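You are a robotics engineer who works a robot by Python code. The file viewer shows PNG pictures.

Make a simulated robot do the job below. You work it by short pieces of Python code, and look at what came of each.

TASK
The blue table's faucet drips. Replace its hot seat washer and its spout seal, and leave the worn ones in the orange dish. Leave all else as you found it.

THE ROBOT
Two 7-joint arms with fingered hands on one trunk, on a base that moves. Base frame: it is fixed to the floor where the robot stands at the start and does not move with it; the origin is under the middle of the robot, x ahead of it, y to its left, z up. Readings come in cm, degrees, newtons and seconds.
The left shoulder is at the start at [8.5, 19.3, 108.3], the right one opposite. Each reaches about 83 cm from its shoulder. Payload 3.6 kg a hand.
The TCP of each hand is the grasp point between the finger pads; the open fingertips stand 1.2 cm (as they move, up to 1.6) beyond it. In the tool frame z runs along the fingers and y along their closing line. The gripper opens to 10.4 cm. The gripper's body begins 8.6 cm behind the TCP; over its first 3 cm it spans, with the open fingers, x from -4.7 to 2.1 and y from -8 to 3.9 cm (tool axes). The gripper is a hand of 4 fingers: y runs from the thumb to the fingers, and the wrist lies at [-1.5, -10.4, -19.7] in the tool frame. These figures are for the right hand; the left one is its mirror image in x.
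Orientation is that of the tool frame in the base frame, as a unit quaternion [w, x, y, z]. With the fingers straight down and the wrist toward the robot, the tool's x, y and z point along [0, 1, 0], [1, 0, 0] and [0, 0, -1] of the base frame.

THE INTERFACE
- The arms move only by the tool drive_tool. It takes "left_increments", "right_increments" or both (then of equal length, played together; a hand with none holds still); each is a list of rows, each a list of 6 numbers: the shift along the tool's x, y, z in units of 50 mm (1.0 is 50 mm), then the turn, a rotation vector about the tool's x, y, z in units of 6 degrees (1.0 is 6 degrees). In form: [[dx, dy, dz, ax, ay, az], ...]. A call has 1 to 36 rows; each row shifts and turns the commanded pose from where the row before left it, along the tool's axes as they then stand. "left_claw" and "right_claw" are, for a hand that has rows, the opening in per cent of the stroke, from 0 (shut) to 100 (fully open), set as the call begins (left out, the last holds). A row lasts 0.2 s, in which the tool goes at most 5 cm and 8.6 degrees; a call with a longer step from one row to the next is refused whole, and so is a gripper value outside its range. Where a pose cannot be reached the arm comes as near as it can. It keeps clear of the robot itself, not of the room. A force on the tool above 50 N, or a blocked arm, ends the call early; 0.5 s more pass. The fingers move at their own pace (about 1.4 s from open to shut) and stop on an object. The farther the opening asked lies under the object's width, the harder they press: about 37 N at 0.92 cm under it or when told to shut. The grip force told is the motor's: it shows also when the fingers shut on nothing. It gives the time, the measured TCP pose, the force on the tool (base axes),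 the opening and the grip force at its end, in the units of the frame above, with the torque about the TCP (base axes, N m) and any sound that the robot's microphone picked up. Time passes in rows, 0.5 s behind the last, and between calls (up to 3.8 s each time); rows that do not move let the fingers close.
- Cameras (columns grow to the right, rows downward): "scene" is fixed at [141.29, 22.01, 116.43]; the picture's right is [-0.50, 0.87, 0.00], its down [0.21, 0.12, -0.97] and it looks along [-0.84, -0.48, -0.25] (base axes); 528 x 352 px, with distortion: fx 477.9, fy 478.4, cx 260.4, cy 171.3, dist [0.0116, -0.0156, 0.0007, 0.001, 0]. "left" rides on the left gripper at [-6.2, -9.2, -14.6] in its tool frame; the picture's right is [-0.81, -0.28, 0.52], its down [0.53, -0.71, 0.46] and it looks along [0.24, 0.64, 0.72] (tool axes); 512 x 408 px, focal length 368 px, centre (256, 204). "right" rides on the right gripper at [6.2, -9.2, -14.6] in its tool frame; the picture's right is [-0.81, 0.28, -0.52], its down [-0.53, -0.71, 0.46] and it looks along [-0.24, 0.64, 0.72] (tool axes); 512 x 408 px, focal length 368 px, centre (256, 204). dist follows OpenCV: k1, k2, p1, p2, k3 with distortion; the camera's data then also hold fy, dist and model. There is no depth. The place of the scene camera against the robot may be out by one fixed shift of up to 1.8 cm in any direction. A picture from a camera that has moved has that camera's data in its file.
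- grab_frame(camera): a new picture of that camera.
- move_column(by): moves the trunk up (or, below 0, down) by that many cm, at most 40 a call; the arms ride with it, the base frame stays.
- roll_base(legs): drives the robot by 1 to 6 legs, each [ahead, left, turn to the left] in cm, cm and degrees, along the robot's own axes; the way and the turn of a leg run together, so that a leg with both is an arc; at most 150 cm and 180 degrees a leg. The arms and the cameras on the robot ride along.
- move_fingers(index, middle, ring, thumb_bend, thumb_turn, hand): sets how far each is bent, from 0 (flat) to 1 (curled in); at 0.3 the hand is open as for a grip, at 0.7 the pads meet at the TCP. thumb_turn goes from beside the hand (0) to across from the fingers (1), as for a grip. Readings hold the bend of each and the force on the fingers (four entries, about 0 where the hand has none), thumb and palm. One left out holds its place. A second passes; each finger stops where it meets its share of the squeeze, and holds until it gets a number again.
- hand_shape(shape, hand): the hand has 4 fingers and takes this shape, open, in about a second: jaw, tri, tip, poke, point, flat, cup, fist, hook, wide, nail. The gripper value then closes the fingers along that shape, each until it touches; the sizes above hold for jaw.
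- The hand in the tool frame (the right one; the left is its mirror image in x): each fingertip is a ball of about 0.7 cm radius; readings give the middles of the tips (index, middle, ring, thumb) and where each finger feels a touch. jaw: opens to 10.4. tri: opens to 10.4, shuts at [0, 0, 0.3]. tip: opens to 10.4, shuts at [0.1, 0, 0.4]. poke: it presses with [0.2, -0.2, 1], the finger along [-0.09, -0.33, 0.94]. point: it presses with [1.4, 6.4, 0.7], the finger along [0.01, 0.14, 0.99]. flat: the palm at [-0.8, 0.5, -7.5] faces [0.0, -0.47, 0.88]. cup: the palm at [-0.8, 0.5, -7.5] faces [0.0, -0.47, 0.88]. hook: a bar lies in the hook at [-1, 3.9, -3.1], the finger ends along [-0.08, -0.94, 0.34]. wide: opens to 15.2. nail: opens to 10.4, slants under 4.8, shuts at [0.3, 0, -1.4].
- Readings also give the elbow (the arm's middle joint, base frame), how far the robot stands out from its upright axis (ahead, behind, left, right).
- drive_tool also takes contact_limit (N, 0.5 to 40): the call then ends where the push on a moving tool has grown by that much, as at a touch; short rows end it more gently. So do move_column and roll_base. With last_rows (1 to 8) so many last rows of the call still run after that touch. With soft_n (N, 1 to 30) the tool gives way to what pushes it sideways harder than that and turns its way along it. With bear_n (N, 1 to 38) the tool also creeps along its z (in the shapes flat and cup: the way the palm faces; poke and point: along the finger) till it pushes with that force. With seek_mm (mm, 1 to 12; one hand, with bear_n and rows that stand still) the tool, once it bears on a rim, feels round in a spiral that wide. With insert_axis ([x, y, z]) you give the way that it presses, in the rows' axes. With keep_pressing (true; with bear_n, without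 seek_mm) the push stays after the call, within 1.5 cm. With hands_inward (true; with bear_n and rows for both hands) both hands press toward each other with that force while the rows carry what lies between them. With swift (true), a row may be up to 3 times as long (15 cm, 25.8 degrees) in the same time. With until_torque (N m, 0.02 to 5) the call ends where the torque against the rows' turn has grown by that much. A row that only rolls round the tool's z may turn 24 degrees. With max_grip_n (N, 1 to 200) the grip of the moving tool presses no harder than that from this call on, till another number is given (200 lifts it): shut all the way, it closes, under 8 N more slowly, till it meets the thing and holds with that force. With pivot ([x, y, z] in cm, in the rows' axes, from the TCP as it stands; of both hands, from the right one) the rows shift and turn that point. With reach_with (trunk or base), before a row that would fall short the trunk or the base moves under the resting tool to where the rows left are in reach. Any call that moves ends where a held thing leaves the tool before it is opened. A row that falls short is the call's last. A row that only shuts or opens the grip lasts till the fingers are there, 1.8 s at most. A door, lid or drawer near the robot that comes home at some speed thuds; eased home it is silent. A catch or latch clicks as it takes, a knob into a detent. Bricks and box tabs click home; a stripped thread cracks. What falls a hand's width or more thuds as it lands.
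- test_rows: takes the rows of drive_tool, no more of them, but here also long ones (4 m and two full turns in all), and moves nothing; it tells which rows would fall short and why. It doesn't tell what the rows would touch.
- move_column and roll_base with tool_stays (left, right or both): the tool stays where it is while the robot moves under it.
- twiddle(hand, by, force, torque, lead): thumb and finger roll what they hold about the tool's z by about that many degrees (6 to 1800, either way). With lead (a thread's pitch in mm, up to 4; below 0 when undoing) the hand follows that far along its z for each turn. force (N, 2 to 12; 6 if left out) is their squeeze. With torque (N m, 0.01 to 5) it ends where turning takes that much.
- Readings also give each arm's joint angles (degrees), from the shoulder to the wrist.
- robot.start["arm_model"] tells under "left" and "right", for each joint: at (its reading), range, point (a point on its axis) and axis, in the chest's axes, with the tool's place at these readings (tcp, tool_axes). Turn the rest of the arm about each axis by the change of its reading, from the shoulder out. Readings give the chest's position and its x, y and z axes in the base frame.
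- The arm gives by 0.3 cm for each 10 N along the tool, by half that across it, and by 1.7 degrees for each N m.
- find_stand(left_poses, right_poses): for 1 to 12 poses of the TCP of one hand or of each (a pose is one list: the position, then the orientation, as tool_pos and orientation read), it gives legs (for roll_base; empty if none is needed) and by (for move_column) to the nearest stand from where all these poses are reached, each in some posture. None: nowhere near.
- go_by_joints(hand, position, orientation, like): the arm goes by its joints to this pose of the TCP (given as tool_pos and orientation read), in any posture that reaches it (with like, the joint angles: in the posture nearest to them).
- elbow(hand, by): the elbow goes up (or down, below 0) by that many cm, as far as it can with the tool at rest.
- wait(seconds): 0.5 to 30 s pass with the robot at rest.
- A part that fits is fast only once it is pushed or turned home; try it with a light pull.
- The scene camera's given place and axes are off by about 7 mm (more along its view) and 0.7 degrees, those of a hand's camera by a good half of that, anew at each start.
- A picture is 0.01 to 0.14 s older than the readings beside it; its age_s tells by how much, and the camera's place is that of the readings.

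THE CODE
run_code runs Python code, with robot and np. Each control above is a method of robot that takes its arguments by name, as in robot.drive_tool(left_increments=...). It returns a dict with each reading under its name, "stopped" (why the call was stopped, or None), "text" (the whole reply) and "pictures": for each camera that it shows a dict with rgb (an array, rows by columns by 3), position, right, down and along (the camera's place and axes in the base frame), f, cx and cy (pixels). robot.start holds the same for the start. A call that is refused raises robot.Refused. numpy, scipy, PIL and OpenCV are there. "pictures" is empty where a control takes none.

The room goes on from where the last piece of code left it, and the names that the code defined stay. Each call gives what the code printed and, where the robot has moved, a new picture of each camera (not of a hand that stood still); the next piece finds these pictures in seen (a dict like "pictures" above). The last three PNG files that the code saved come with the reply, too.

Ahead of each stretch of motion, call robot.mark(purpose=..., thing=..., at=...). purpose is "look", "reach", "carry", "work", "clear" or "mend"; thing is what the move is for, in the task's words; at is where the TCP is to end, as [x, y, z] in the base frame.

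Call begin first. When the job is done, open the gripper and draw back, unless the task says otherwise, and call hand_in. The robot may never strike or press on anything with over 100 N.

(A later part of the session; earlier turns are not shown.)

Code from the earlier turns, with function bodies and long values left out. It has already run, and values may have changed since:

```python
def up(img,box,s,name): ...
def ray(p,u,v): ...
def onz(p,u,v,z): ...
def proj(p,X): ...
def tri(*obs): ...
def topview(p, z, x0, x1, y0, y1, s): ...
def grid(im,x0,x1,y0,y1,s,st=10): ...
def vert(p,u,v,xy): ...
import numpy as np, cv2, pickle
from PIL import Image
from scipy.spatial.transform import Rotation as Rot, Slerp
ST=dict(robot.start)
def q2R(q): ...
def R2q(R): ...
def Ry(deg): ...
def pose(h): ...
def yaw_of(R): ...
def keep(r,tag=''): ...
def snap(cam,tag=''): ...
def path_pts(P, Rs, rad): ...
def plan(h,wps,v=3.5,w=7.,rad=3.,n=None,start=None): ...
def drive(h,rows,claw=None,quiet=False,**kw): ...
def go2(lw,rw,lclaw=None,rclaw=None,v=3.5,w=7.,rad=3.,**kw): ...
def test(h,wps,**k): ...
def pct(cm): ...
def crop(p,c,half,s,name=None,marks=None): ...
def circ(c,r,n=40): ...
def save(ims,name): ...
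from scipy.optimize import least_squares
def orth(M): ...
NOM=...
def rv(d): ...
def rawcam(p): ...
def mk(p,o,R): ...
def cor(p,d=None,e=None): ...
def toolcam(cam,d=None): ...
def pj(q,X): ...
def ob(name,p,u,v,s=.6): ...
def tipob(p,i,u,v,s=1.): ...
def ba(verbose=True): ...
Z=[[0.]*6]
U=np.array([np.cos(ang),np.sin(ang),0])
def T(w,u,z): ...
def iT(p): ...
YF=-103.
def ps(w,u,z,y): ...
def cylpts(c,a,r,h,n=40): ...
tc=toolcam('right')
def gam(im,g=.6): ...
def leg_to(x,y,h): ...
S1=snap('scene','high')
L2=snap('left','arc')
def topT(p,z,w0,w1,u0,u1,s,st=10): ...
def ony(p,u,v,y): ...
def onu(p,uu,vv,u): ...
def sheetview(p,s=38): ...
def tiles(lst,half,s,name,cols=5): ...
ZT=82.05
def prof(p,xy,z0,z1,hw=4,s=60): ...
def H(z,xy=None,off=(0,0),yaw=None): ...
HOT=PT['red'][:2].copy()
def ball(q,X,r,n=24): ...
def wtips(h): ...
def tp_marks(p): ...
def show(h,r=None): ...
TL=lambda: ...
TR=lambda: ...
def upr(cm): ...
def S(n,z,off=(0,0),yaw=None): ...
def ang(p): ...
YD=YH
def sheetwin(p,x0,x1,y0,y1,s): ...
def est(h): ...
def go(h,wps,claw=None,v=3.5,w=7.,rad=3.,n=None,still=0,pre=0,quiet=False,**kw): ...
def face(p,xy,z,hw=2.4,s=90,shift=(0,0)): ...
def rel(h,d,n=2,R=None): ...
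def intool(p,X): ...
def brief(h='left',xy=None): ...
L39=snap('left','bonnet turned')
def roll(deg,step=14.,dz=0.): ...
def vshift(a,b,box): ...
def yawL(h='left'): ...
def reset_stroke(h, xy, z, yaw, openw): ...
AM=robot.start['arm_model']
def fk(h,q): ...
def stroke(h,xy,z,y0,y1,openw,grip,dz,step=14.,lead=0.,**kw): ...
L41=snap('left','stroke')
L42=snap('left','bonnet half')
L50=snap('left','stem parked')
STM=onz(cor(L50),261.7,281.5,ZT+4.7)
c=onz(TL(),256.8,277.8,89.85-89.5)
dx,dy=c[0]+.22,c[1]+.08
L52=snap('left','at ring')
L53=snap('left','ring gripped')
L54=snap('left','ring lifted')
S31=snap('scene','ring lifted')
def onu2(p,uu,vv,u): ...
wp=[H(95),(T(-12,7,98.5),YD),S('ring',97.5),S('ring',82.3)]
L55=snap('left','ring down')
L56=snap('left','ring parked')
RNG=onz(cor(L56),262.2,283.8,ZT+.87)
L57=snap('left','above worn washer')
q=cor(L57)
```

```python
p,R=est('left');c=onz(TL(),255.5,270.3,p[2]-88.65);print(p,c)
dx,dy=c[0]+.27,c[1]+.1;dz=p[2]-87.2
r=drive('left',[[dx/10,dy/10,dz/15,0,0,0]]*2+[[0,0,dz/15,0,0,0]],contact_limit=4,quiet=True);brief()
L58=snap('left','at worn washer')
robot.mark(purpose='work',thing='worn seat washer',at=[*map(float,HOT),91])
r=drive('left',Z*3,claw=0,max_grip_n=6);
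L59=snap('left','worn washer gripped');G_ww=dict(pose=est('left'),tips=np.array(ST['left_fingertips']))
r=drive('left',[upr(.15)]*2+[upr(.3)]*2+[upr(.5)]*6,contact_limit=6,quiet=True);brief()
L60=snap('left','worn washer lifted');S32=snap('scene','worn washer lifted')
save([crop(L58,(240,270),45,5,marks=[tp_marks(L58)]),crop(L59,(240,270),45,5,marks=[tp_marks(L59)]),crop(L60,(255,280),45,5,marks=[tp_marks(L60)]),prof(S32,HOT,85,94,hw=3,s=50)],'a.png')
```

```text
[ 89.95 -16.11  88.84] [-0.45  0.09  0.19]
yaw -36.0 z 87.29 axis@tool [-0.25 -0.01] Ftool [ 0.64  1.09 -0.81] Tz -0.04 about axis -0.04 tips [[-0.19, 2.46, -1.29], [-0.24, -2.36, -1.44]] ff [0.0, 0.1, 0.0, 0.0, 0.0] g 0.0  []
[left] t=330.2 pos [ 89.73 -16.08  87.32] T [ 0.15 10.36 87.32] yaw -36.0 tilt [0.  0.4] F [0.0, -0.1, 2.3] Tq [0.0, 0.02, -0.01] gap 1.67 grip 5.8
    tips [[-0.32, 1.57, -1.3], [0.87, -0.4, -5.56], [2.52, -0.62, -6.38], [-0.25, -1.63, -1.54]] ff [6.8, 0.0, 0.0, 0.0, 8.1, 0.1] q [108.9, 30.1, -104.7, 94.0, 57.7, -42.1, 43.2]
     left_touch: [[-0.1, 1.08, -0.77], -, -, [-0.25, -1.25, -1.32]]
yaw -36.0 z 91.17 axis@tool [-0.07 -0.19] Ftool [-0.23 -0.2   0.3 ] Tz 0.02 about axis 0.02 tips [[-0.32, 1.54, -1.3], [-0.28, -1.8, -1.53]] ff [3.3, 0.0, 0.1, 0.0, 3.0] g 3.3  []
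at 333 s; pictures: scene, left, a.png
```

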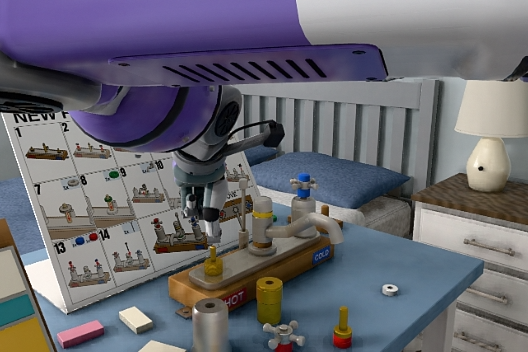

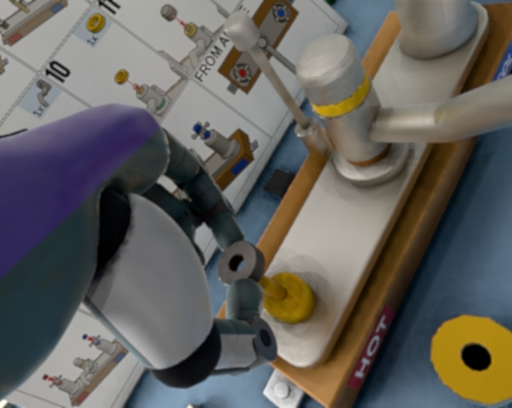

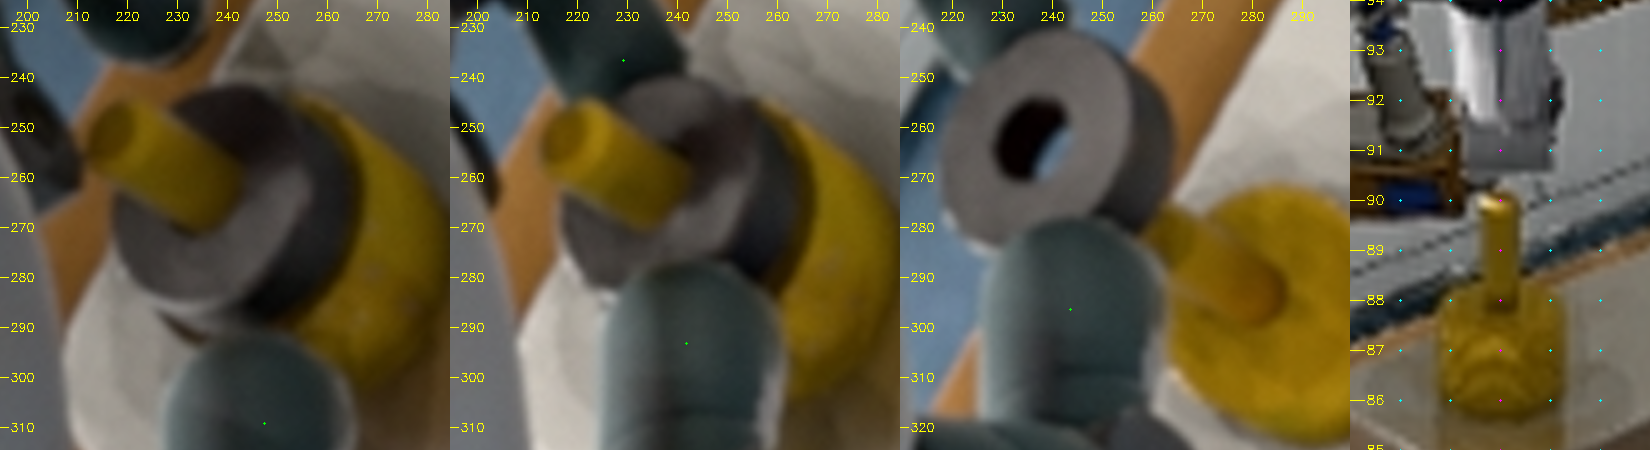

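```python
ims=[topT(cor(p),84.3,5,35,24,56,14,5) for p in (L2,L42,L39)]
save(ims,'a.png')
print('sample top R',iT(tri((cor(L2),216,24),(cor(L42),192,22),(cor(L41),163,-1))[0]),tri((cor(L2),216,24),(cor(L42),192,22)))
up(L42['rgb'],(100,0,330,200),4,'b.png')
```

```text
sample top R [10.77 32.69 96.76] (array([109.37, -31.93,  96.83]), [0.12, 0.12])
at 333 s; pictures: a.png, b.png
```

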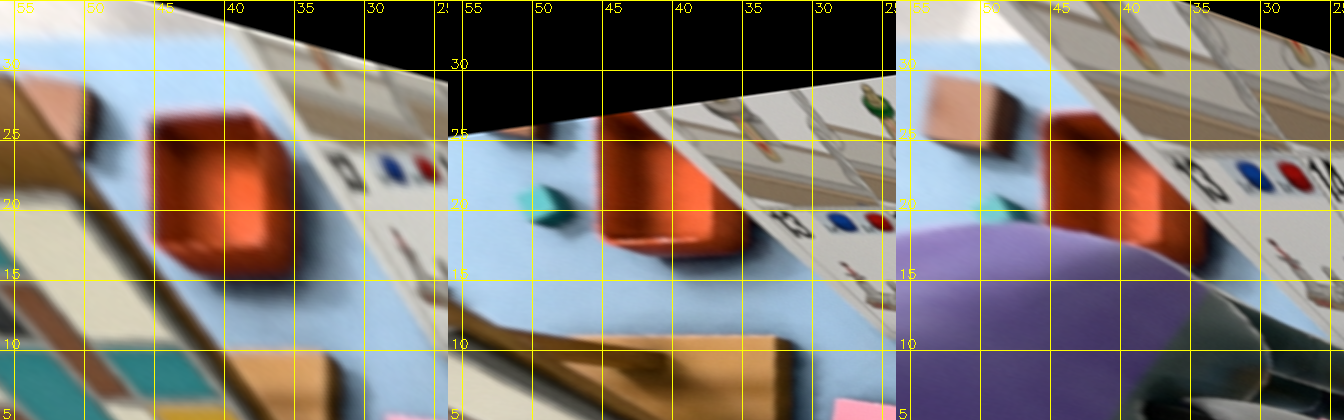

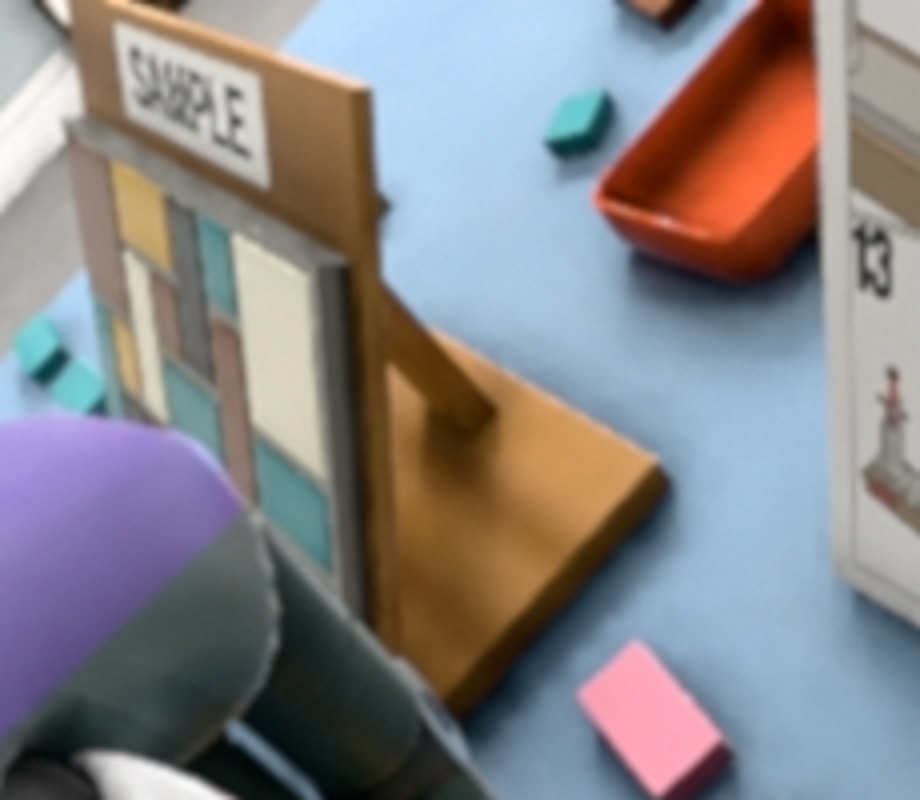

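```python
print('rim',iT(tri((cor(L2),225.8,56.5),(cor(L42),249,49.3))[0]),tri((cor(L2),225.8,56.5),(cor(L42),249,49.3))[1])
def sym(p,a,b):
    o,d1=ray(cor(p),*a);_,d2=ray(cor(p),*b)
    f=lambda x:(o[1]+d1[1]*(x-o[0])/d1[0])+(o[1]+d2[1]*(x-o[0])/d2[0])
    x=-f(0)/(f(1)-f(0));return o+d1*(x-o[0])/d1[0],o+d2*(x-o[0])/d2[0]
print('knees',sym(S1,(409,207),(473,216)),sym(S1,(406,232),(473,245)))
up(S1['rgb'],(370,100,528,352),3.5,'a.png')
def Rt(yaw,pitch=0,rollx=0): return Ry(YF+yaw)@rv([pitch,0,0])@rv([0,rollx,0])
for yaw,pit in [(0,0),(10,12),(10,-12)]:
    R=Rt(yaw,pit);P=T(22,40.8,84.6)
    print(yaw,pit,'wrist',iT(P+R@[1.5,-10.4,-19.7]),'cam',iT(P+R@NOM['left'][0]))
    r=robot.find_stand(left_poses=[[*map(float,P),*map(float,R2q(R))],[*map(float,P+[0,0,16]),*map(float,R2q(R))]]);print(r['legs'],r['by'])
```

```text
rim [17.96 45.22 83.83] [0.08, 0.08]
knees (array([-1.51, -8.86, 70.9 ]), array([-1.51,  8.86, 71.17])) (array([-3.42, -9.56, 62.13]), array([-3.42,  9.56, 61.86]))
0 0 wrist [ 11.6  42.3 104.3] cam [12.8  34.63 99.23]
[[15.0, 0.0, 0.0]] -10.0
10 12 wrist [ 15.75  41.22 106.03] cam [ 17.2   33.69 100.82]
[[22.5, 0.0, 0.0]] 0.0
10 -12 wrist [  7.69  39.8  101.71] cam [11.21 32.63 97.  ]
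[[15.0, 0.0, 0.0]] 0.0
at 333 s; pictures: scene, a.png
```

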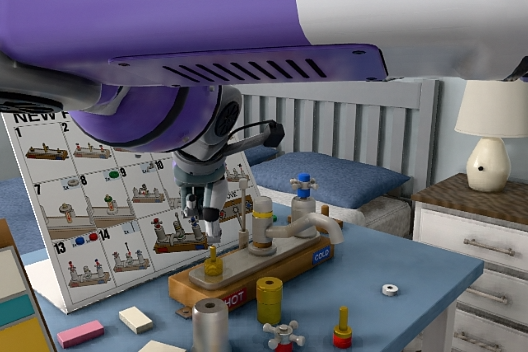

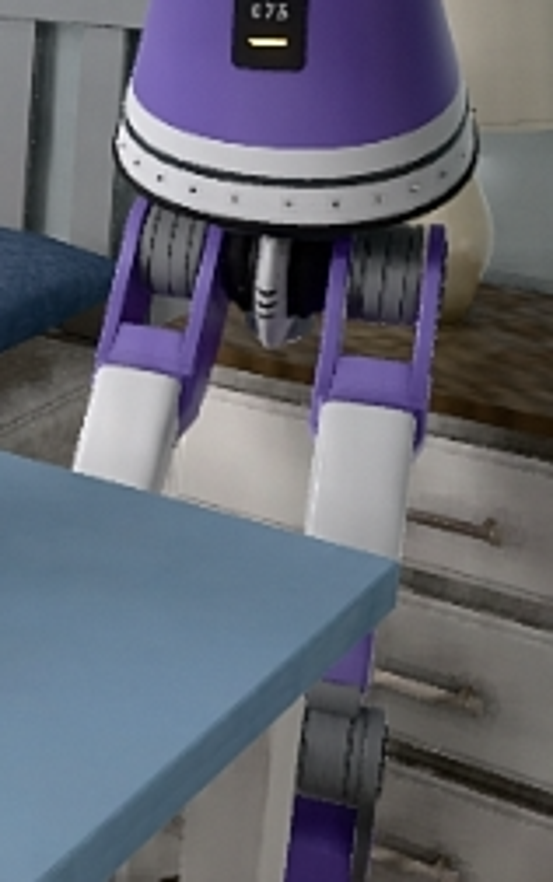

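```python
RDISH=Rt(10,9);PD=T(22,40.8,84.3)
robot.mark(purpose='carry',thing='worn seat washer',at=list(map(float,PD)))
r=go('left',[H(97),(T(-8,34,102),Rt(5,5))],rad=5,quiet=True)
STAND=list(ST['robot x, y, heading']);print(STAND)
r=keep(robot.roll_base(legs=[[13.,5.,0.]]));show('left',r);print(ST['robot x, y, heading'],ST['left_elbow'])
L61=snap('left','near stand')
test('left',[(T(21.5,40.8,102),RDISH),(PD,RDISH)])
Image.fromarray(topT(cor(L61),83.85,5,35,24,56,14,5)).save('a.png')
```

```text
[100.04, 38.27, -102.0]
[left] t=337.1 pos [116.89 -27.41 101.79] T [  5.08  39.37 101.79] yaw 5.1 tilt [0.6 4.8] F [-0.2, 0.0, 0.6] Tq [0.02, -0.02, 0.02] gap 1.68 grip 2.9
    tips [[-0.32, 1.54, -1.3], [0.89, -0.39, -5.43], [2.48, -0.69, -6.23], [-0.28, -1.8, -1.53]] ff [3.1, 0.1, 0.0, 0.0, 3.1, 0.1] q [129.1, 69.6, -101.3, 124.2, 66.5, -72.6, 62.9]
     left_touch: [[-0.27, 0.99, -1.28], -, -, [-0.34, -1.22, -1.5]]
[102.1, 24.72, -101.9] [144.64, -4.56, 122.61]
every row is in reach
left fingertips at the last pose, as now bent (base frame): [[114.1, -45.7, 85.4], [115.4, -44.5, 89.7], [117.0, -44.5, 90.5], [114.3, -42.5, 86.1]]
at 337 s; pictures: scene, right, left, a.png
```

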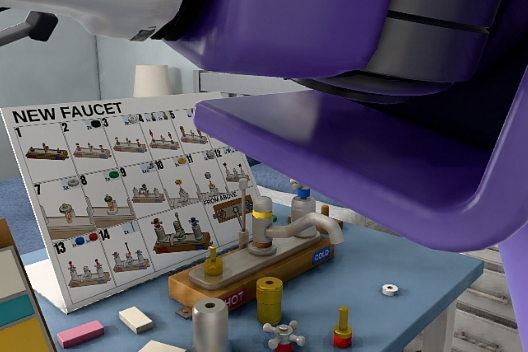

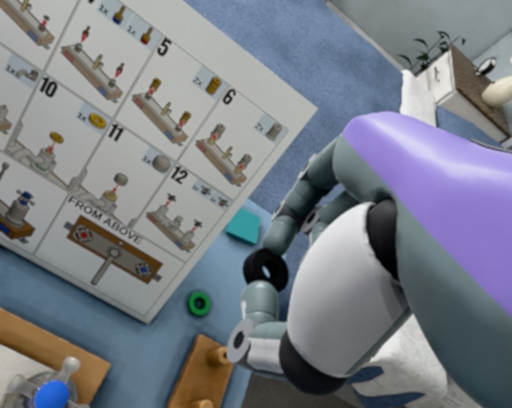

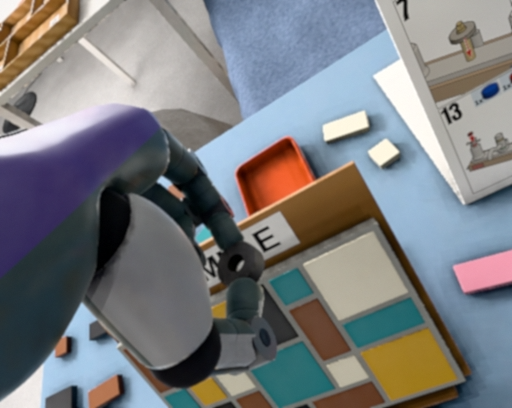

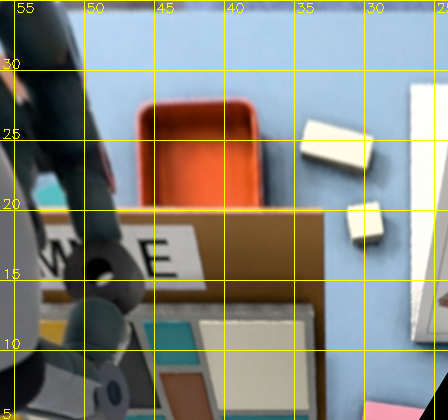

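```python
PD=T(22.8,41,84.0)
r=go('left',[(T(22.6,41,102),RDISH),(T(22.8,41,89),RDISH)],rad=6,v=3)
p,R,J=fk('left',ST['left_joint angles']);print([iT(j) for j in J[3:]])
L62=snap('left','above dish');print('sample edge',iT(tri((cor(L61),353,162),(cor(L2),216,24),(cor(L42),192,22))[0]))
```

```text
[left] t=339.6 pos [114.52 -44.99  88.98] T [22.75 41.02 88.98] yaw 10.1 tilt [0.4 8.8] F [0.1, 0.7, -0.3] Tq [-0.01, 0.02, -0.02] gap 1.67 grip 2.9
    tips [[-0.32, 1.54, -1.3], [0.89, -0.39, -5.43], [2.45, -0.48, -6.18], [-0.28, -1.8, -1.53]] ff [3.2, 0.0, 0.0, 0.1, 3.2, 0.0] q [111.4, 39.5, -102.8, 67.2, 72.6, -53.3, 46.1]
     left_touch: [[-0.15, 0.97, -1.26], -, -, [-0.43, -1.19, -1.53]]
[array([-10.8 ,  50.9 , 117.59]), array([ -1.52,  49.51, 115.31]), array([ 15.37,  41.05, 110.14]), array([ 17.92,  41.5 , 105.3 ])]
sample edge [11.   32.65 97.02]
at 340 s; pictures: scene, left
```

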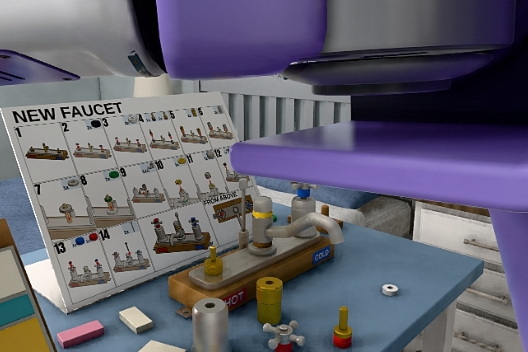

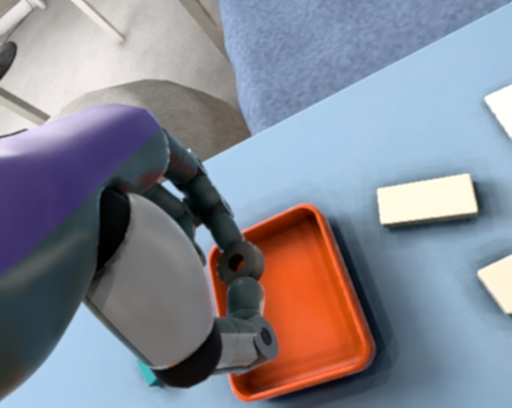

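```python
r=go('left',[(T(22.6,41.3,83.7),RDISH)],v=1.2,contact_limit=3)
robot.mark(purpose='clear',thing='worn seat washer',at=list(map(float,T(22.6,41.3,88))))
r=drive('left',Z*3+rel('left',[0,0,4.5],3),claw=pct(3.4))
L63=snap('left','washer in dish')
```

```text
[left] t=342.1 pos [114.84 -44.9   83.74] T [22.59 41.31 83.74] yaw 9.8 tilt [0.5 9. ] F [-1.1, -0.4, -0.3] Tq [0.04, 0.0, 0.02] gap 1.67 grip 3.3
    tips [[-0.32, 1.54, -1.3], [0.89, -0.39, -5.43], [2.48, -0.41, -6.08], [-0.28, -1.8, -1.53]] ff [3.2, 0.1, 0.1, 0.1, 3.2, 0.0] q [105.3, 37.5, -102.4, 62.2, 70.7, -47.9, 45.1]
     left_touch: [[-0.13, 1.01, -1.27], -, -, [-0.43, -1.16, -1.54]]
[left] t=344.6 pos [115.05 -44.97  88.37] T [22.61 41.53 88.37] yaw 9.9 tilt [0.4 8.9] F [0.4, -0.8, 0.1] Tq [0.01, 0.01, 0.02] gap 3.48 grip 0.0
    tips [[-0.12, 2.44, -1.42], [0.83, -0.45, -4.78], [2.49, -0.72, -5.53], [-0.24, -2.49, -1.46]] ff [0.1, 0.0, 0.1, 0.0, 0.0, 0.0] q [110.5, 39.9, -102.9, 66.9, 72.5, -52.2, 45.3]
at 345 s; pictures: scene, left
```

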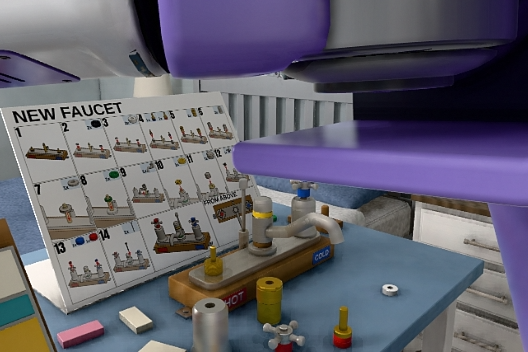

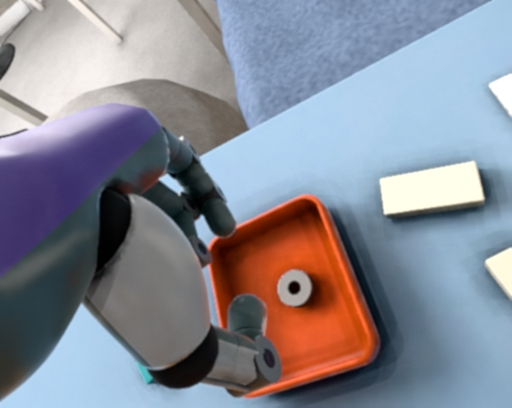

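```python
robot.mark(purpose='clear',thing='orange dish',at=list(map(float,T(-9,27,110))))
r=go('left',[(T(22.6,41.3,103),RDISH),(T(4,32,110),Rt(-10,0))],rad=6,quiet=True)
r=keep(robot.roll_base(legs=[leg_to(*STAND)]));print(ST['robot x, y, heading'],ST['left_elbow'],iT(pose('left')[0]),iT(pose('right')[0]))
YR=YF+25
R17=snap('right','washer held')
crop(R17,(268,268),35,8,'a.png',marks=[tp_marks(R17)]);show('right')
test('right',[H(102,yaw=YR),H(87,yaw=YR)])
```

```text
[100.2, 38.35, -101.7] [140.65, 7.06, 125.78] [ -8.78  27.1  109.91] [ -6.57 -19.52 110.99]
[right] t=349.3 pos [ 62.13  -2.81 110.99] T [ -6.57 -19.52 110.99] yaw 1.2 tilt [ 0.1 -0. ] F [1.3, -0.3, 1.0] Tq [-0.01, 0.01, -0.05] gap 1.65 grip 5.0
    tips [[0.27, 1.52, -1.36], [-0.79, -0.23, -5.75], [-2.48, -0.51, -6.39], [0.23, -1.75, -1.53]] ff [4.4, 0.0, 0.0, 0.0, 4.4, 0.0] q [11.3, 123.3, 17.3, 120.4, 90.3, -47.3, 50.0]
     right_touch: [[0.3, 1.06, -1.4], -, -, [0.31, -1.07, -1.38]]
right hand would fall short: row 10, 11, 13, 15 (row 10: joint 2 at its end (1 is at the shoulder); short by 3.1 cm and 2.0 degrees; another posture of the arm reaches the last pose; with reach_with the robot looks for a place from which the rows are in reach)
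right fingertips at the last pose, as now bent (base frame): [[90.1, -17.3, 88.4], [88.6, -15.8, 92.7], [86.9, -15.9, 93.4], [89.4, -14.2, 88.5]]
at 349 s; pictures: scene, right, left, a.png
```

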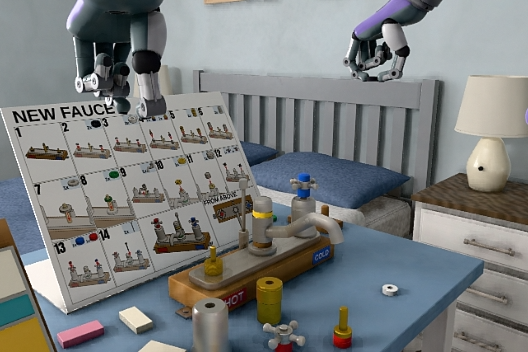

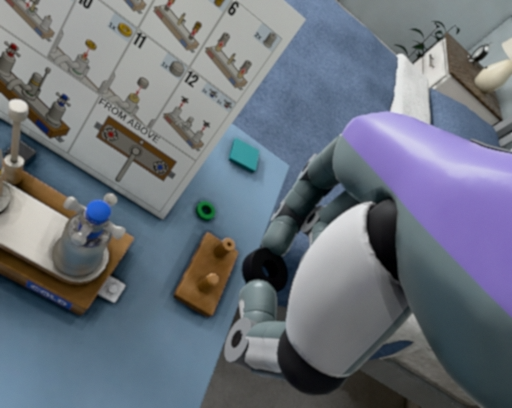

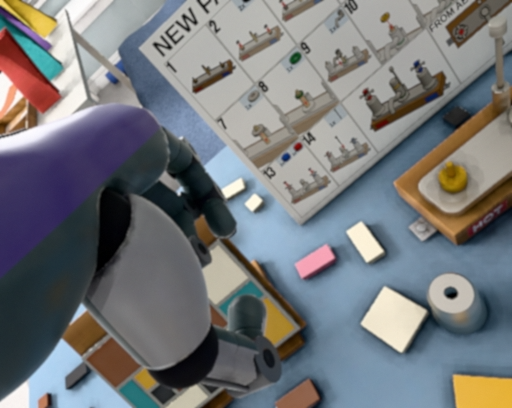

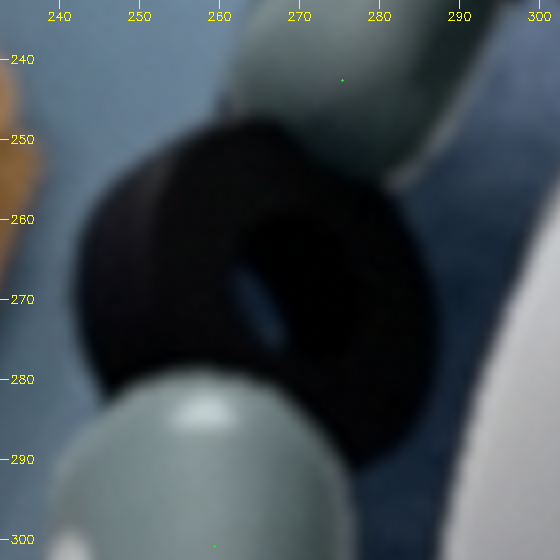

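```python
def ik(h,P,R,q0,ez=None):
    lo,hi=np.array(AM[h]['range']).T
    def f(q):
        p,Rr,J=fk(h,q);r=[*(p-P),*(np.degrees(Rot.from_matrix(R.T@Rr).as_rotvec())*.3),*((q-q0)*.001)]
        if ez is not None: r.append((J[3][2]-ez)*.1)
        return r
    s=least_squares(f,np.clip(q0,lo+1,hi-1),bounds=(lo,hi));return s.x,np.abs(s.fun[:6]).max(),iT(fk(h,s.x)[2][3])
for yaw in (10,25,45):
    print(yaw,robot.test_rows(right_increments=plan('right',[H(102,yaw=YF+yaw),H(87,yaw=YF+yaw)]))['text'][:150])
for ez in (112,120,128):
    for P,R in (H(104,yaw=YR),H(87,yaw=YR),(T(16.3,-20.3,81.3),Ry(YF))):
        print(ez,ik('right',P,R,np.array([120,27,-110,96,62,-36,50.]),ez))
```

```text
10 right hand would fall short: row 9, 10, 11, 13 (row 9: joint 2 at its end (1 is at the shoulder); short by 1.8 cm and 1.0 degrees; another posture of 
25 right hand would fall short: row 10, 11, 13, 15 (row 10: joint 2 at its end (1 is at the shoulder); short by 3.1 cm and 2.0 degrees; another posture o
45 right hand would fall short: row 10, 11, 13, 15 (row 10: joint 1, 2 at its end (1 is at the shoulder); short by 1.1 cm and 1.0 degrees; another postur
112 (array([ 96.31,  22.76, -59.26, 101.56,  49.95, -88.35,  41.42]), np.float64(0.00023197304862835997), array([-19.64, -19.77, 112.03]))
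112 (array([ 99.1 ,  27.08, -93.46,  96.15,  43.2 , -57.89,  58.3 ]), np.float64(0.00010923664792999938), array([-20.31, -21.63, 112.01]))
112 (array([  99.66,   29.71, -102.84,   37.53,   87.74,  -30.55,   16.06]), np.float64(0.0009275869407950525), array([-20.91, -23.02, 111.99]))
120 (array([113.93,  28.38, -82.09, 101.55,  61.94, -73.31,  51.65]), np.float64(0.00012184754673683074), array([-19.39, -22.29, 120.02]))
120 (array([ 117.34,   22.36, -118.08,   96.15,   48.21,  -44.54,   74.86]), np.float64(0.00025571808313395935), array([-18.41, -19.47, 119.99]))
120 (array([ 111.37,   22.83, -147.  ,   38.46,  136.62,  -17.63,    4.85]), np.float64(0.05537148406111214), array([-19.1 , -20.63, 115.85]))
128 (array([ 132.2 ,   27.33, -105.24,  101.55,   71.87,  -57.31,   59.13]), np.float64(7.305039056301669e-05), array([-20.26, -21.84, 128.  ]))
128 (array([ 133.78,    8.62, -143.24,   96.15,   45.72,  -27.7 ,  100.99]), np.float64(0.0007505262966897421), array([-18.16, -12.92, 127.95]))
128 (array([ 111.94,   23.24, -147.  ,   39.92,  133.94,  -16.93,    7.39]), np.float64(0.14612981384249935), array([-19.13, -20.85, 116.14]))
at 349 s; pictures: scene
```

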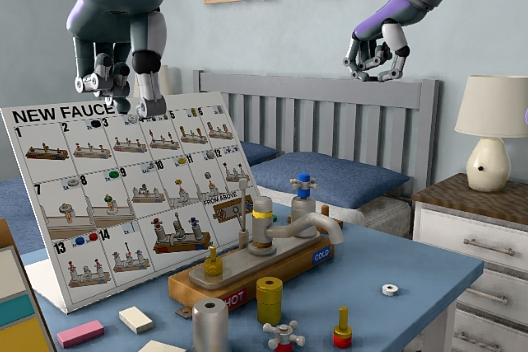

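```python
P1=T(-2,7,105);R1_=Ry(YR)
q1,e,el=ik('right',P1,R1_,np.array([118,28,-85,102,62,-70,52.]),122);print(q1,e,el)
q0=np.array(ST['right_joint angles'])
for t in np.linspace(0,1,8):
    p,R,J=fk('right',q0+(q1-q0)*t);print(iT(p),'tilt %.0f'%np.degrees(np.arccos(-R[2,2])),'elbow',iT(J[3]))
```

```text
[118.42  35.35 -85.68 108.89  65.44 -71.57  53.51] 2.6871666687355855e-05 [-21.07 -25.71 122.  ]
code85:6: RuntimeWarning: invalid value encountered in arccos
  p,R,J=fk('right',q0+(q1-q0)*t);print(iT(p),'tilt %.0f'%np.degrees(np.arccos(-R[2,2])),'elbow',iT(J[3]))
[ -6.49 -19.49 111.06] tilt nan elbow [-40.96 -36.02 136.92]
[ -7.35 -26.01 110.16] tilt 7 elbow [-45.24 -39.64 131.5 ]
[ -7.47 -27.31 106.85] tilt 16 elbow [-46.22 -41.5  124.75]
[ -6.03 -23.56 103.42] tilt 23 elbow [-43.68 -41.49 118.5 ]
[ -3.86 -16.11 101.66] tilt 26 elbow [-38.35 -39.66 114.44]
[ -2.31  -7.1  101.88] tilt 24 elbow [-31.68 -36.2  113.65]
[ -1.94   1.19 103.26] tilt 15 elbow [-25.39 -31.43 116.38]
[ -2.   7. 105.] tilt nan elbow [-21.07 -25.71 122.  ]
at 349 s; pictures: none, as the robot has not moved
```

```python
robot.mark(purpose='carry',thing='new seat washer',at=[*map(float,HOT),87.2])
P1=T(-1.5,7.5,107);q1,e,el=ik('right',P1,R1_,q1,124)
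r=keep(robot.go_by_joints(hand='right',position=list(map(float,P1)),orientation=list(map(float,R2q(R1_))),like=list(map(float,q1))));show('right',r);print(iT(ST['right_elbow']))
R18=snap('right','over faucet')
tc=toolcam('right');wt=onz(tc,270.5,268.3,-1.65);print('washer top in tool',wt)
r=go('right',[H(99,off=wt[:2],yaw=YR),H(91.3,off=wt[:2],yaw=YR)],v=2.5)
R19=snap('right','above pin');S33=snap('scene','above pin');q=cor(R19)
save([gam(crop(R19,(255,277),40,7,marks=[(proj(q,circ([*HOT,90.2],.3)),(255,0,0)),(proj(q,circ([*HOT,87.95],1.25)),(255,0,0)),(proj(tc,circ(wt,1.0)),(0,255,0)),(proj(tc,circ(wt+[0,0,.8],1.0)),(0,255,255))]),.7),prof(S33,HOT,86,94,hw=4,s=70)],'a.png')
```

```text
Traceback (most recent call last):
  File "code86", line 4, in <module>
    r=keep(robot.go_by_joints(hand='right',position=list(map(float,P1)),orientation=list(map(float,R2q(R1_))),like=list(map(float,q1))));show('right',r);print(iT(ST['right_elbow']))
           ~~~~~~~~~~~~~~~~~~^^^^^^^^^^^^^^^^^^^^^^^^^^^^^^^^^^^^^^^^^^^^^^^^^^^^^^^^^^^^^^^^^^^^^^^^^^^^^^^^^^^^^^^^^^^^^^^^^^^^^^^^^^
Refused: it found no way there; nothing moved
at 349 s; pictures: scene
```

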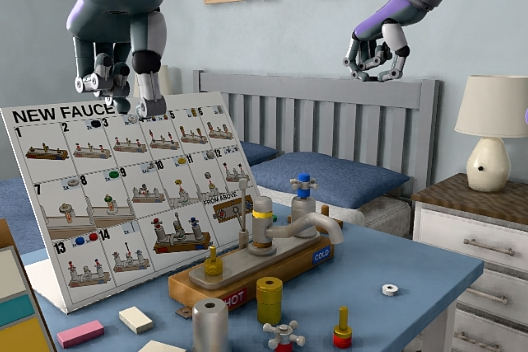

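```python
q=np.array(ST['right_joint angles']);P,R=pose('right')
for ez in (134,130,126,122,118,114,110):
    q,e,el=ik('right',P,R,q,ez);print(ez,q,round(e,3),el)
```

```text
134 [  7.07 117.14  25.01 120.6   86.96 -53.92  49.86] 0.0 [-40.64 -37.62 134.01]
130 [ -4.49 110.01  41.16 120.6   82.97 -62.94  48.92] 0.0 [-39.8  -39.06 130.02]
126 [-26.63 105.16  67.67 120.6   79.21 -71.6   47.45] 0.0 [-38.73 -39.79 126.04]
122 [-58.9  104.56 104.27 120.6   75.36 -80.16  45.46] 0.0 [-37.43 -39.84 122.06]
118 [-66.   105.16 112.38 120.6   74.42 -82.14  44.92] 0.003 [-37.09 -39.76 121.14]
114 [-66.   105.16 112.37 120.6   74.42 -82.13  44.92] 0.006 [-37.09 -39.76 121.14]
110 [-66.   105.16 112.37 120.61  74.41 -82.12  44.93] 0.01 [-37.09 -39.76 121.14]
at 349 s; pictures: none, as the robot has not moved
```

```python
done=False
for P1,yw in [(T(-3,1,108),22),(T(-4,-6,109),15),(T(-5,-12,110),10)]:
    Rr=Ry(YF+yw);q1,e,el=ik('right',P1,Rr,np.array([118,35,-85,108,65,-70,52.]),123)
    try:
        r=keep(robot.go_by_joints(hand='right',position=list(map(float,P1)),orientation=list(map(float,R2q(Rr))),like=list(map(float,q1))));show('right',r);print(iT(ST['right_elbow']));break
    except robot.Refused as ex: print(iT(P1),q1,ex)
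```

```text
[ -3.   1. 108.] [120.88  45.19 -82.75 114.01  70.24 -74.21  50.65] it found no way there; nothing moved
[ -4.  -6. 109.] [121.92  56.06 -81.55 118.44  71.91 -76.24  50.55] it found no way there; nothing moved
[ -5. -12. 110.] [123.63  65.24 -81.19 120.11  74.42 -76.93  47.69] it found no way there; nothing moved
at 349 s; pictures: scene
```

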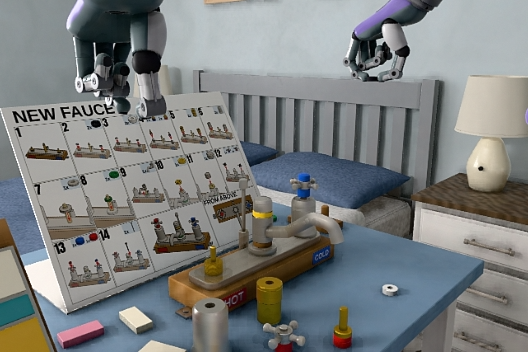

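```python
for P1,yw,ez in [(T(-2,7,105),25,122),(T(-2,7,104.5),25,117),(T(-3,4,104.5),20,114)]:
    Rr=Ry(YF+yw);q1,e,el=ik('right',P1,Rr,np.array([118,35,-85,108,65,-70,52.]),ez)
    print(min(fk('right',q0+(q1-q0)*t)[0][2] for t in np.linspace(0,1,15)))
    try:
        r=keep(robot.go_by_joints(hand='right',position=list(map(float,P1)),orientation=list(map(float,R2q(Rr))),like=list(map(float,q1))));show('right',r);print(iT(ST['right_elbow']));break
    except robot.Refused as ex: print(iT(P1),q1,ex)
```

```text
101.55939390897177
[ -2.   7. 105.] [118.43  35.35 -85.68 108.89  65.44 -71.56  53.51] it found no way there; nothing moved
100.30683204039552
[ -2.    7.  104.5] [106.56  33.57 -71.98 109.03  59.43 -80.25  48.82] it found no way there; nothing moved
100.1905167406747
[ -3.    4.  104.5] [ 98.88  35.9  -62.52 114.03  55.06 -88.23  49.81] it found no way there; nothing moved
at 349 s; pictures: scene
```

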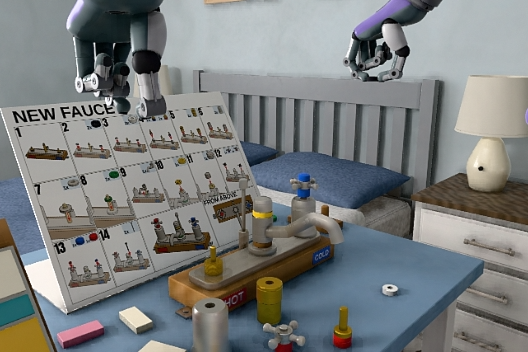

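```python
P1,Rr=H(103,yaw=YR)
print(robot.test_rows(right_increments=plan('right',[(P1,Rr)]))['text'][:330])
try:
    r=keep(robot.go_by_joints(hand='right',position=list(map(float,P1)),orientation=list(map(float,R2q(Rr)))));show('right',r);print(iT(ST['right_elbow']))
except robot.Refused as ex: print(ex)
```

```text
right hand would fall short: row 10, 11 (row 10: joint 2 at its end (1 is at the shoulder); short by 2.0 cm and 2.0 degrees; another posture of the arm reaches the last pose; with reach_with the robot looks for a place from which the rows are in reach)
right fingertips at the last pose, as now bent (base frame): [[90.1, -17.3, 1
it found no way there; nothing moved
at 349 s; pictures: scene
```

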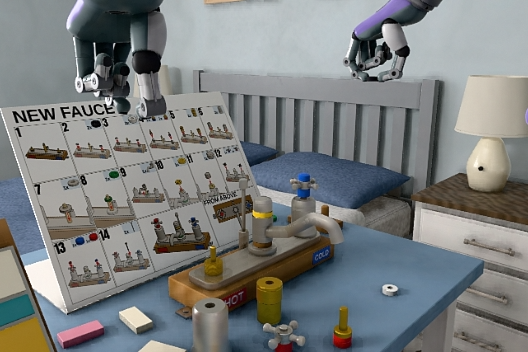

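```python
q0=np.array(ST['right_joint angles']);lo,hi=np.array(AM['right']['range']).T
cands=[]
for q1t,q2t in [(40,70),(55,60),(70,50),(85,40)]:
    def f(q):
        p,R,J=fk('right',q);t=iT(p)
        r=[R[0,2]*300,R[1,2]*300,(t[2]-107)*.5,(t[0]+8)*.15,(t[1]+15)*.05,(q[0]-q1t)*.3,(q[1]-q2t)*.3,*((q-q0)*.01)]
        for s in (.33,.66):
            pp,RR,_=fk('right',q0+(q-q0)*s);r+=[RR[0,2]*15,RR[1,2]*15]
        return r
    q=least_squares(f,np.array([q1t,q2t,-20,120,60,-90,50.]),bounds=(lo+3,hi-3)).x
    pa=[fk('right',q0+(q-q0)*s) for s in np.linspace(0,1,9)]
    print(q,iT(pa[-1][0]),'yaw %.0f'%(yaw_of(pa[-1][1])-YF),'elbow',iT(pa[-1][2][3]),'max tilt %.0f'%max(np.degrees(np.arccos(min(1,-x[1][2,2]))) for x in pa),'z',np.array([x[0][2] for x in pa]).round(0),'mid',iT(pa[4][0]))
    cands.append((q,pa[-1]))
```

```text
[ 40.15  70.26  10.46 125.52  75.5  -87.15  18.47] [-11.54 -23.44 106.78] yaw 15 elbow [-42.52 -40.   111.3 ] max tilt 1 z [111. 111. 111. 110. 110. 109. 108. 107. 107.] mid [-10.03 -25.09 109.72]
[ 55.05  60.14  -0.83 124.87  69.1  -95.85  19.41] [ -9.7  -20.23 106.86] yaw 17 elbow [-37.65 -37.4  108.2 ] max tilt 1 z [111. 111. 111. 110. 109. 108. 107. 107. 107.] mid [-10.12 -26.29 109.12]
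[  69.55   50.13  -16.72  125.73   47.5  -112.     46.55] [ -6.77 -18.18 107.17] yaw -11 elbow [-31.57 -33.65 107.44] max tilt 2 z [111. 111. 110. 109. 107. 106. 105. 106. 107.] mid [ -9.8  -28.74 107.15]
[  82.31   40.99  -31.02  113.5    39.77 -112.     50.37] [ -0.89 -13.9  107.69] yaw -15 elbow [-26.12 -29.47 109.03] max tilt 5 z [111. 111. 110. 108. 106. 104. 104. 105. 108.] mid [ -7.46 -30.77 105.6 ]
at 349 s; pictures: none, as the robot has not moved
```

```python
q1,(P1,Rr,_)=cands[1];Rr=Ry(yaw_of(Rr))
try:
    r=keep(robot.go_by_joints(hand='right',position=list(map(float,P1)),orientation=list(map(float,R2q(Rr))),like=list(map(float,q1))));show('right',r);print(iT(ST['right_elbow']))
    test('right',[H(104,yaw=YR),H(87,yaw=YR)])
except robot.Refused as ex: print(ex)
```

```text
[right] t=351.7 pos [ 62.16   0.39 106.98] T [ -9.69 -20.21 106.98] yaw 16.7 tilt [0. 0.] F [0.3, -0.2, -0.5] Tq [-0.04, 0.02, -0.03] gap 1.64 grip 4.7
    tips [[0.27, 1.52, -1.36], [-0.79, -0.23, -5.75], [-2.48, -0.51, -6.39], [0.23, -1.75, -1.53]] ff [4.6, 0.1, 0.0, 0.0, 5.1, 0.0] q [55.9, 63.3, -3.8, 124.8, 70.6, -92.5, 20.6]
     right_touch: [[0.25, 1.0, -1.44], -, -, [0.21, -1.12, -1.43]]
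[-37.97 -38.45 109.51]
every row is in reach
right fingertips at the last pose, as now bent (base frame): [[90.1, -17.3, 88.3], [88.7, -15.9, 92.6], [87.0, -16.0, 93.3], [89.5, -14.2, 88.4]]
at 352 s; pictures: scene, right
```

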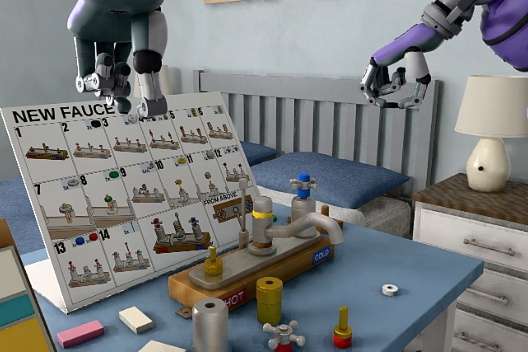

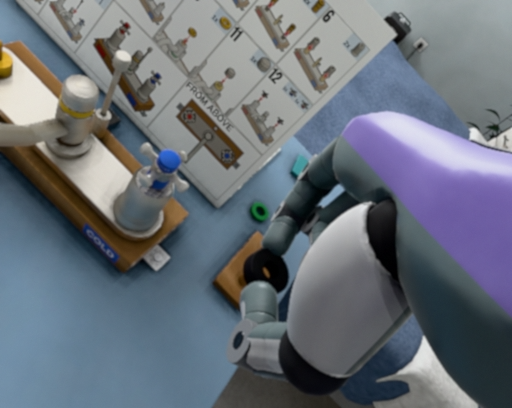

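```python
YR=YF+18
tc=toolcam('right');wt=onz(tc,270.5,268.3,-1.65);print('washer top in tool',wt)
r=go('right',[H(105,off=wt[:2],yaw=YR),H(98,off=wt[:2],yaw=YR)],rad=6,quiet=True);print(iT(ST['right_elbow']),ST['right_joint angles'])
assert ST['right_elbow'][2]>106
r=go('right',[H(91.3,off=wt[:2],yaw=YR)],v=2);print(iT(ST['right_elbow']))
R19=snap('right','above pin');S33=snap('scene','above pin');q=cor(R19)
save([gam(crop(R19,(255,277),40,7,marks=[(proj(q,circ([*HOT,90.2],.3)),(255,0,0)),(proj(q,circ([*HOT,87.95],1.25)),(255,0,0)),(proj(tc,circ(wt,1.0)),(0,255,0)),(proj(tc,circ(wt+[0,0,.8],1.0)),(0,255,255))]),.7),prof(S33,HOT,86,94,hw=4,s=70)],'a.png')
```

```text
washer top in tool [ 0.24 -0.11 -1.65]
[-21.75 -17.57 105.41] [82.4, 18.0, -52.4, 101.9, 33.9, -92.2, 41.7]
Traceback (most recent call last):
  File "code93", line 5, in <module>
    assert ST['right_elbow'][2]>106
           ^^^^^^^^^^^^^^^^^^^^^^^^
AssertionError
at 354 s; pictures: scene, right
```

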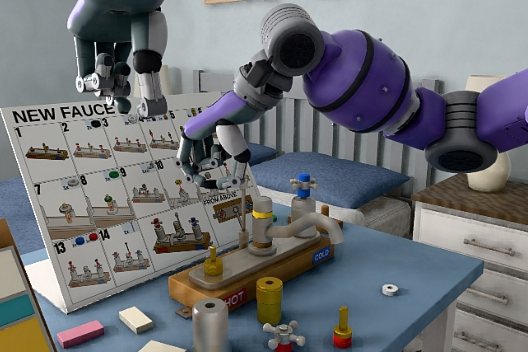

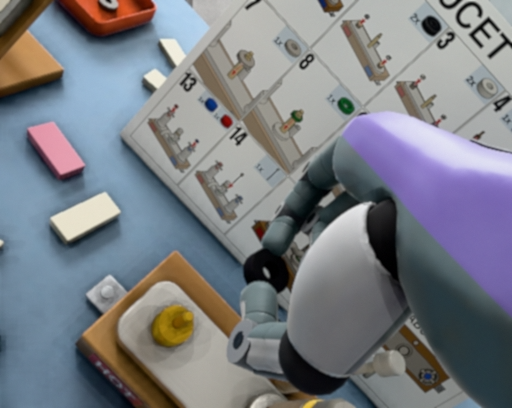

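```python
R18=snap('right','over seat')
r=keep(robot.elbow(hand='right',by=12))
r=go('right',[H(91.3,off=wt[:2],yaw=YR)],v=2);print(iT(ST['right_elbow']))
R19=snap('right','above pin');S33=snap('scene','above pin');q=cor(R19)
save([gam(crop(R19,(250,280),45,6,marks=[(proj(q,circ([*HOT,90.2],.3)),(255,0,0)),(proj(q,circ([*HOT,87.95],1.25)),(255,0,0)),(proj(tc,circ(wt,1.0)),(0,255,0)),(proj(tc,circ(wt+[0,0,.8],1.0)),(0,255,255))]),.7),prof(S33,HOT,86,95,hw=4,s=60)],'a.png')
```

```text
[right] t=357.2 pos [ 89.37 -16.12  91.51] T [ 0.27 10.02 91.51] yaw 18.2 tilt [-0.   0.1] F [0.0, -0.1, -0.1] Tq [-0.01, 0.01, 0.0] gap 1.64 grip 4.7
    tips [[0.27, 1.52, -1.36], [-0.79, -0.23, -5.75], [-2.48, -0.51, -6.39], [0.23, -1.75, -1.53]] ff [4.4, 0.1, 0.0, 0.1, 4.6, 0.0] q [103.5, 26.3, -91.3, 98.8, 45.6, -66.3, 64.5]
     right_touch: [[0.29, 0.98, -1.39], -, -, [0.33, -1.13, -1.45]]
[-19.86 -21.12 114.19]
at 357 s; pictures: scene, right, a.png
```

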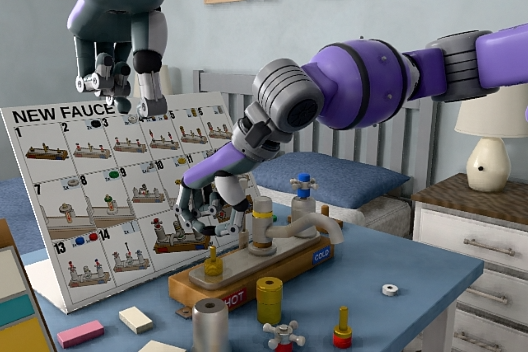

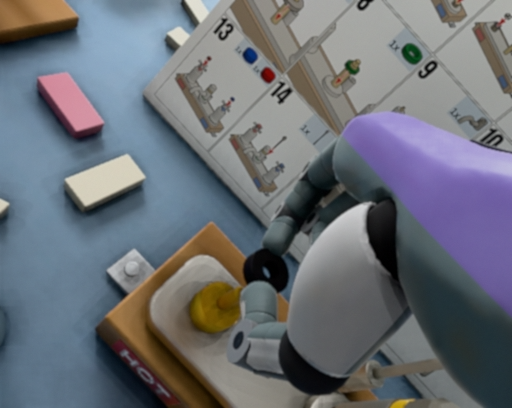

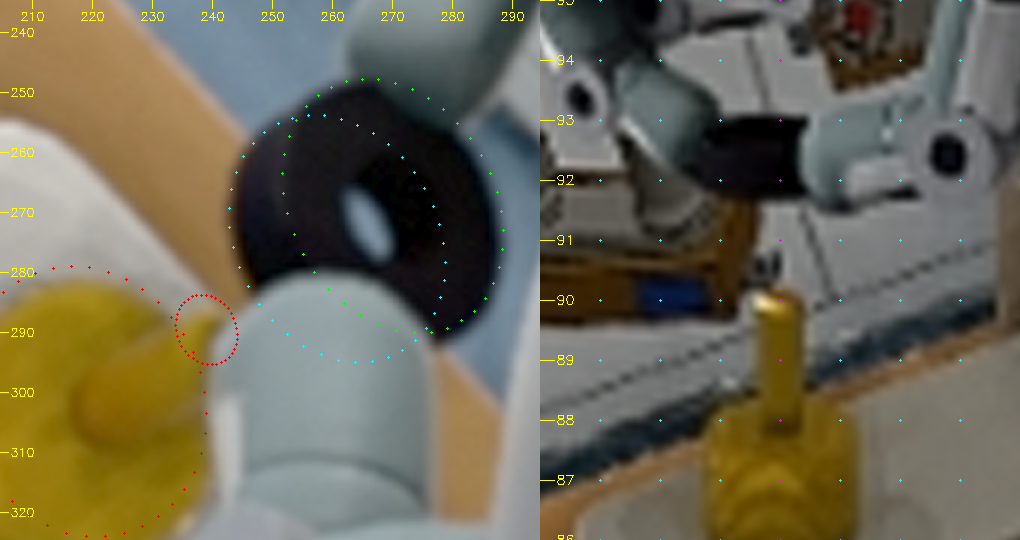

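```python
def stretch(im,lo=1,hi=99,g=1.):
    a,b=np.percentile(im,[lo,hi]);return (255*np.clip((im.astype(float)-a)/(b-a),0,1)**g).astype(np.uint8)
pb=onz(tc,222.3,302.3,3.5);print('pin base in tool',pb,'pred',intool(R19,[*HOT,88.0]))
def pinm(c): return [(proj(tc,circ(c,.38)),(255,0,0)),(proj(tc,circ(c,1.25,60)),(255,0,0)),(proj(tc,circ(c+[0,0,1.75],1.25,60)),(0,0,255)),(proj(tc,circ(c-[0,0,2.1],.38)),(255,0,0))]
save([crop(R19,(220,303),35,9,marks=pinm(pb)),gam(prof(S33,HOT,88.5,94.5,hw=3,s=105),.6)],'a.png')
```

```text
pin base in tool [ 0.01 -0.24  3.5 ] pred [ 0.2  -0.24  3.48]
at 357 s; pictures: a.png
```

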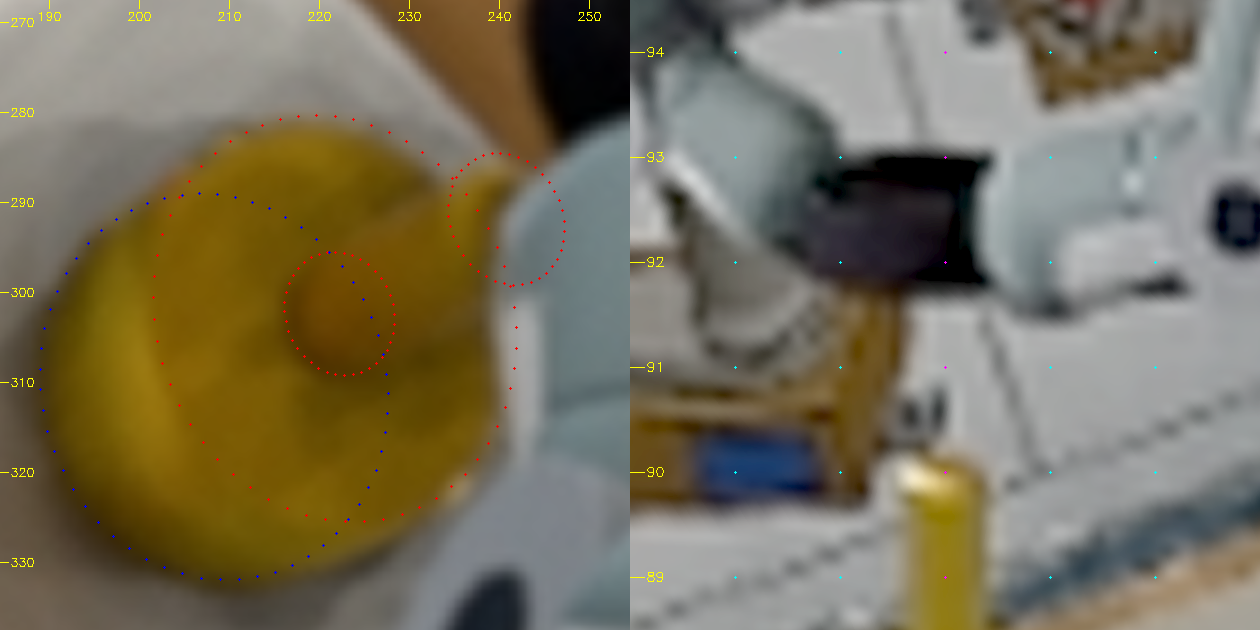

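```python
r=drive('right',[[-.02,-.02,.12,0,0,0]]*2+[[0,0,.1,0,0,0]],quiet=True);brief('right')
R20=snap('right','at pin');S34=snap('scene','at pin');p,R=est('right');print(p)
c=np.array([wt[0],wt[1],p[2]-88.0])
save([gam(crop(R20,(245,285),42,7.5,marks=pinm(c)+[(proj(tc,circ(wt,1.0)),(0,255,0))]),.8),gam(prof(S34,HOT,87.5,93.5,hw=3,s=105),.6)],'a.png')
```

```text
yaw 18.0 z 89.53 axis@tool [ 0.33 -0.01] Ftool [0.2  1.12 0.2 ] Tz 0.02 about axis 0.02 tips [[0.27, 1.52, -1.36], [0.23, -1.75, -1.53]] ff [4.4, 0.0, 0.0, 0.0, 4.6] g 5.2  []
[ 89.19 -15.95  89.55]
at 358 s; pictures: scene, right, a.png
```

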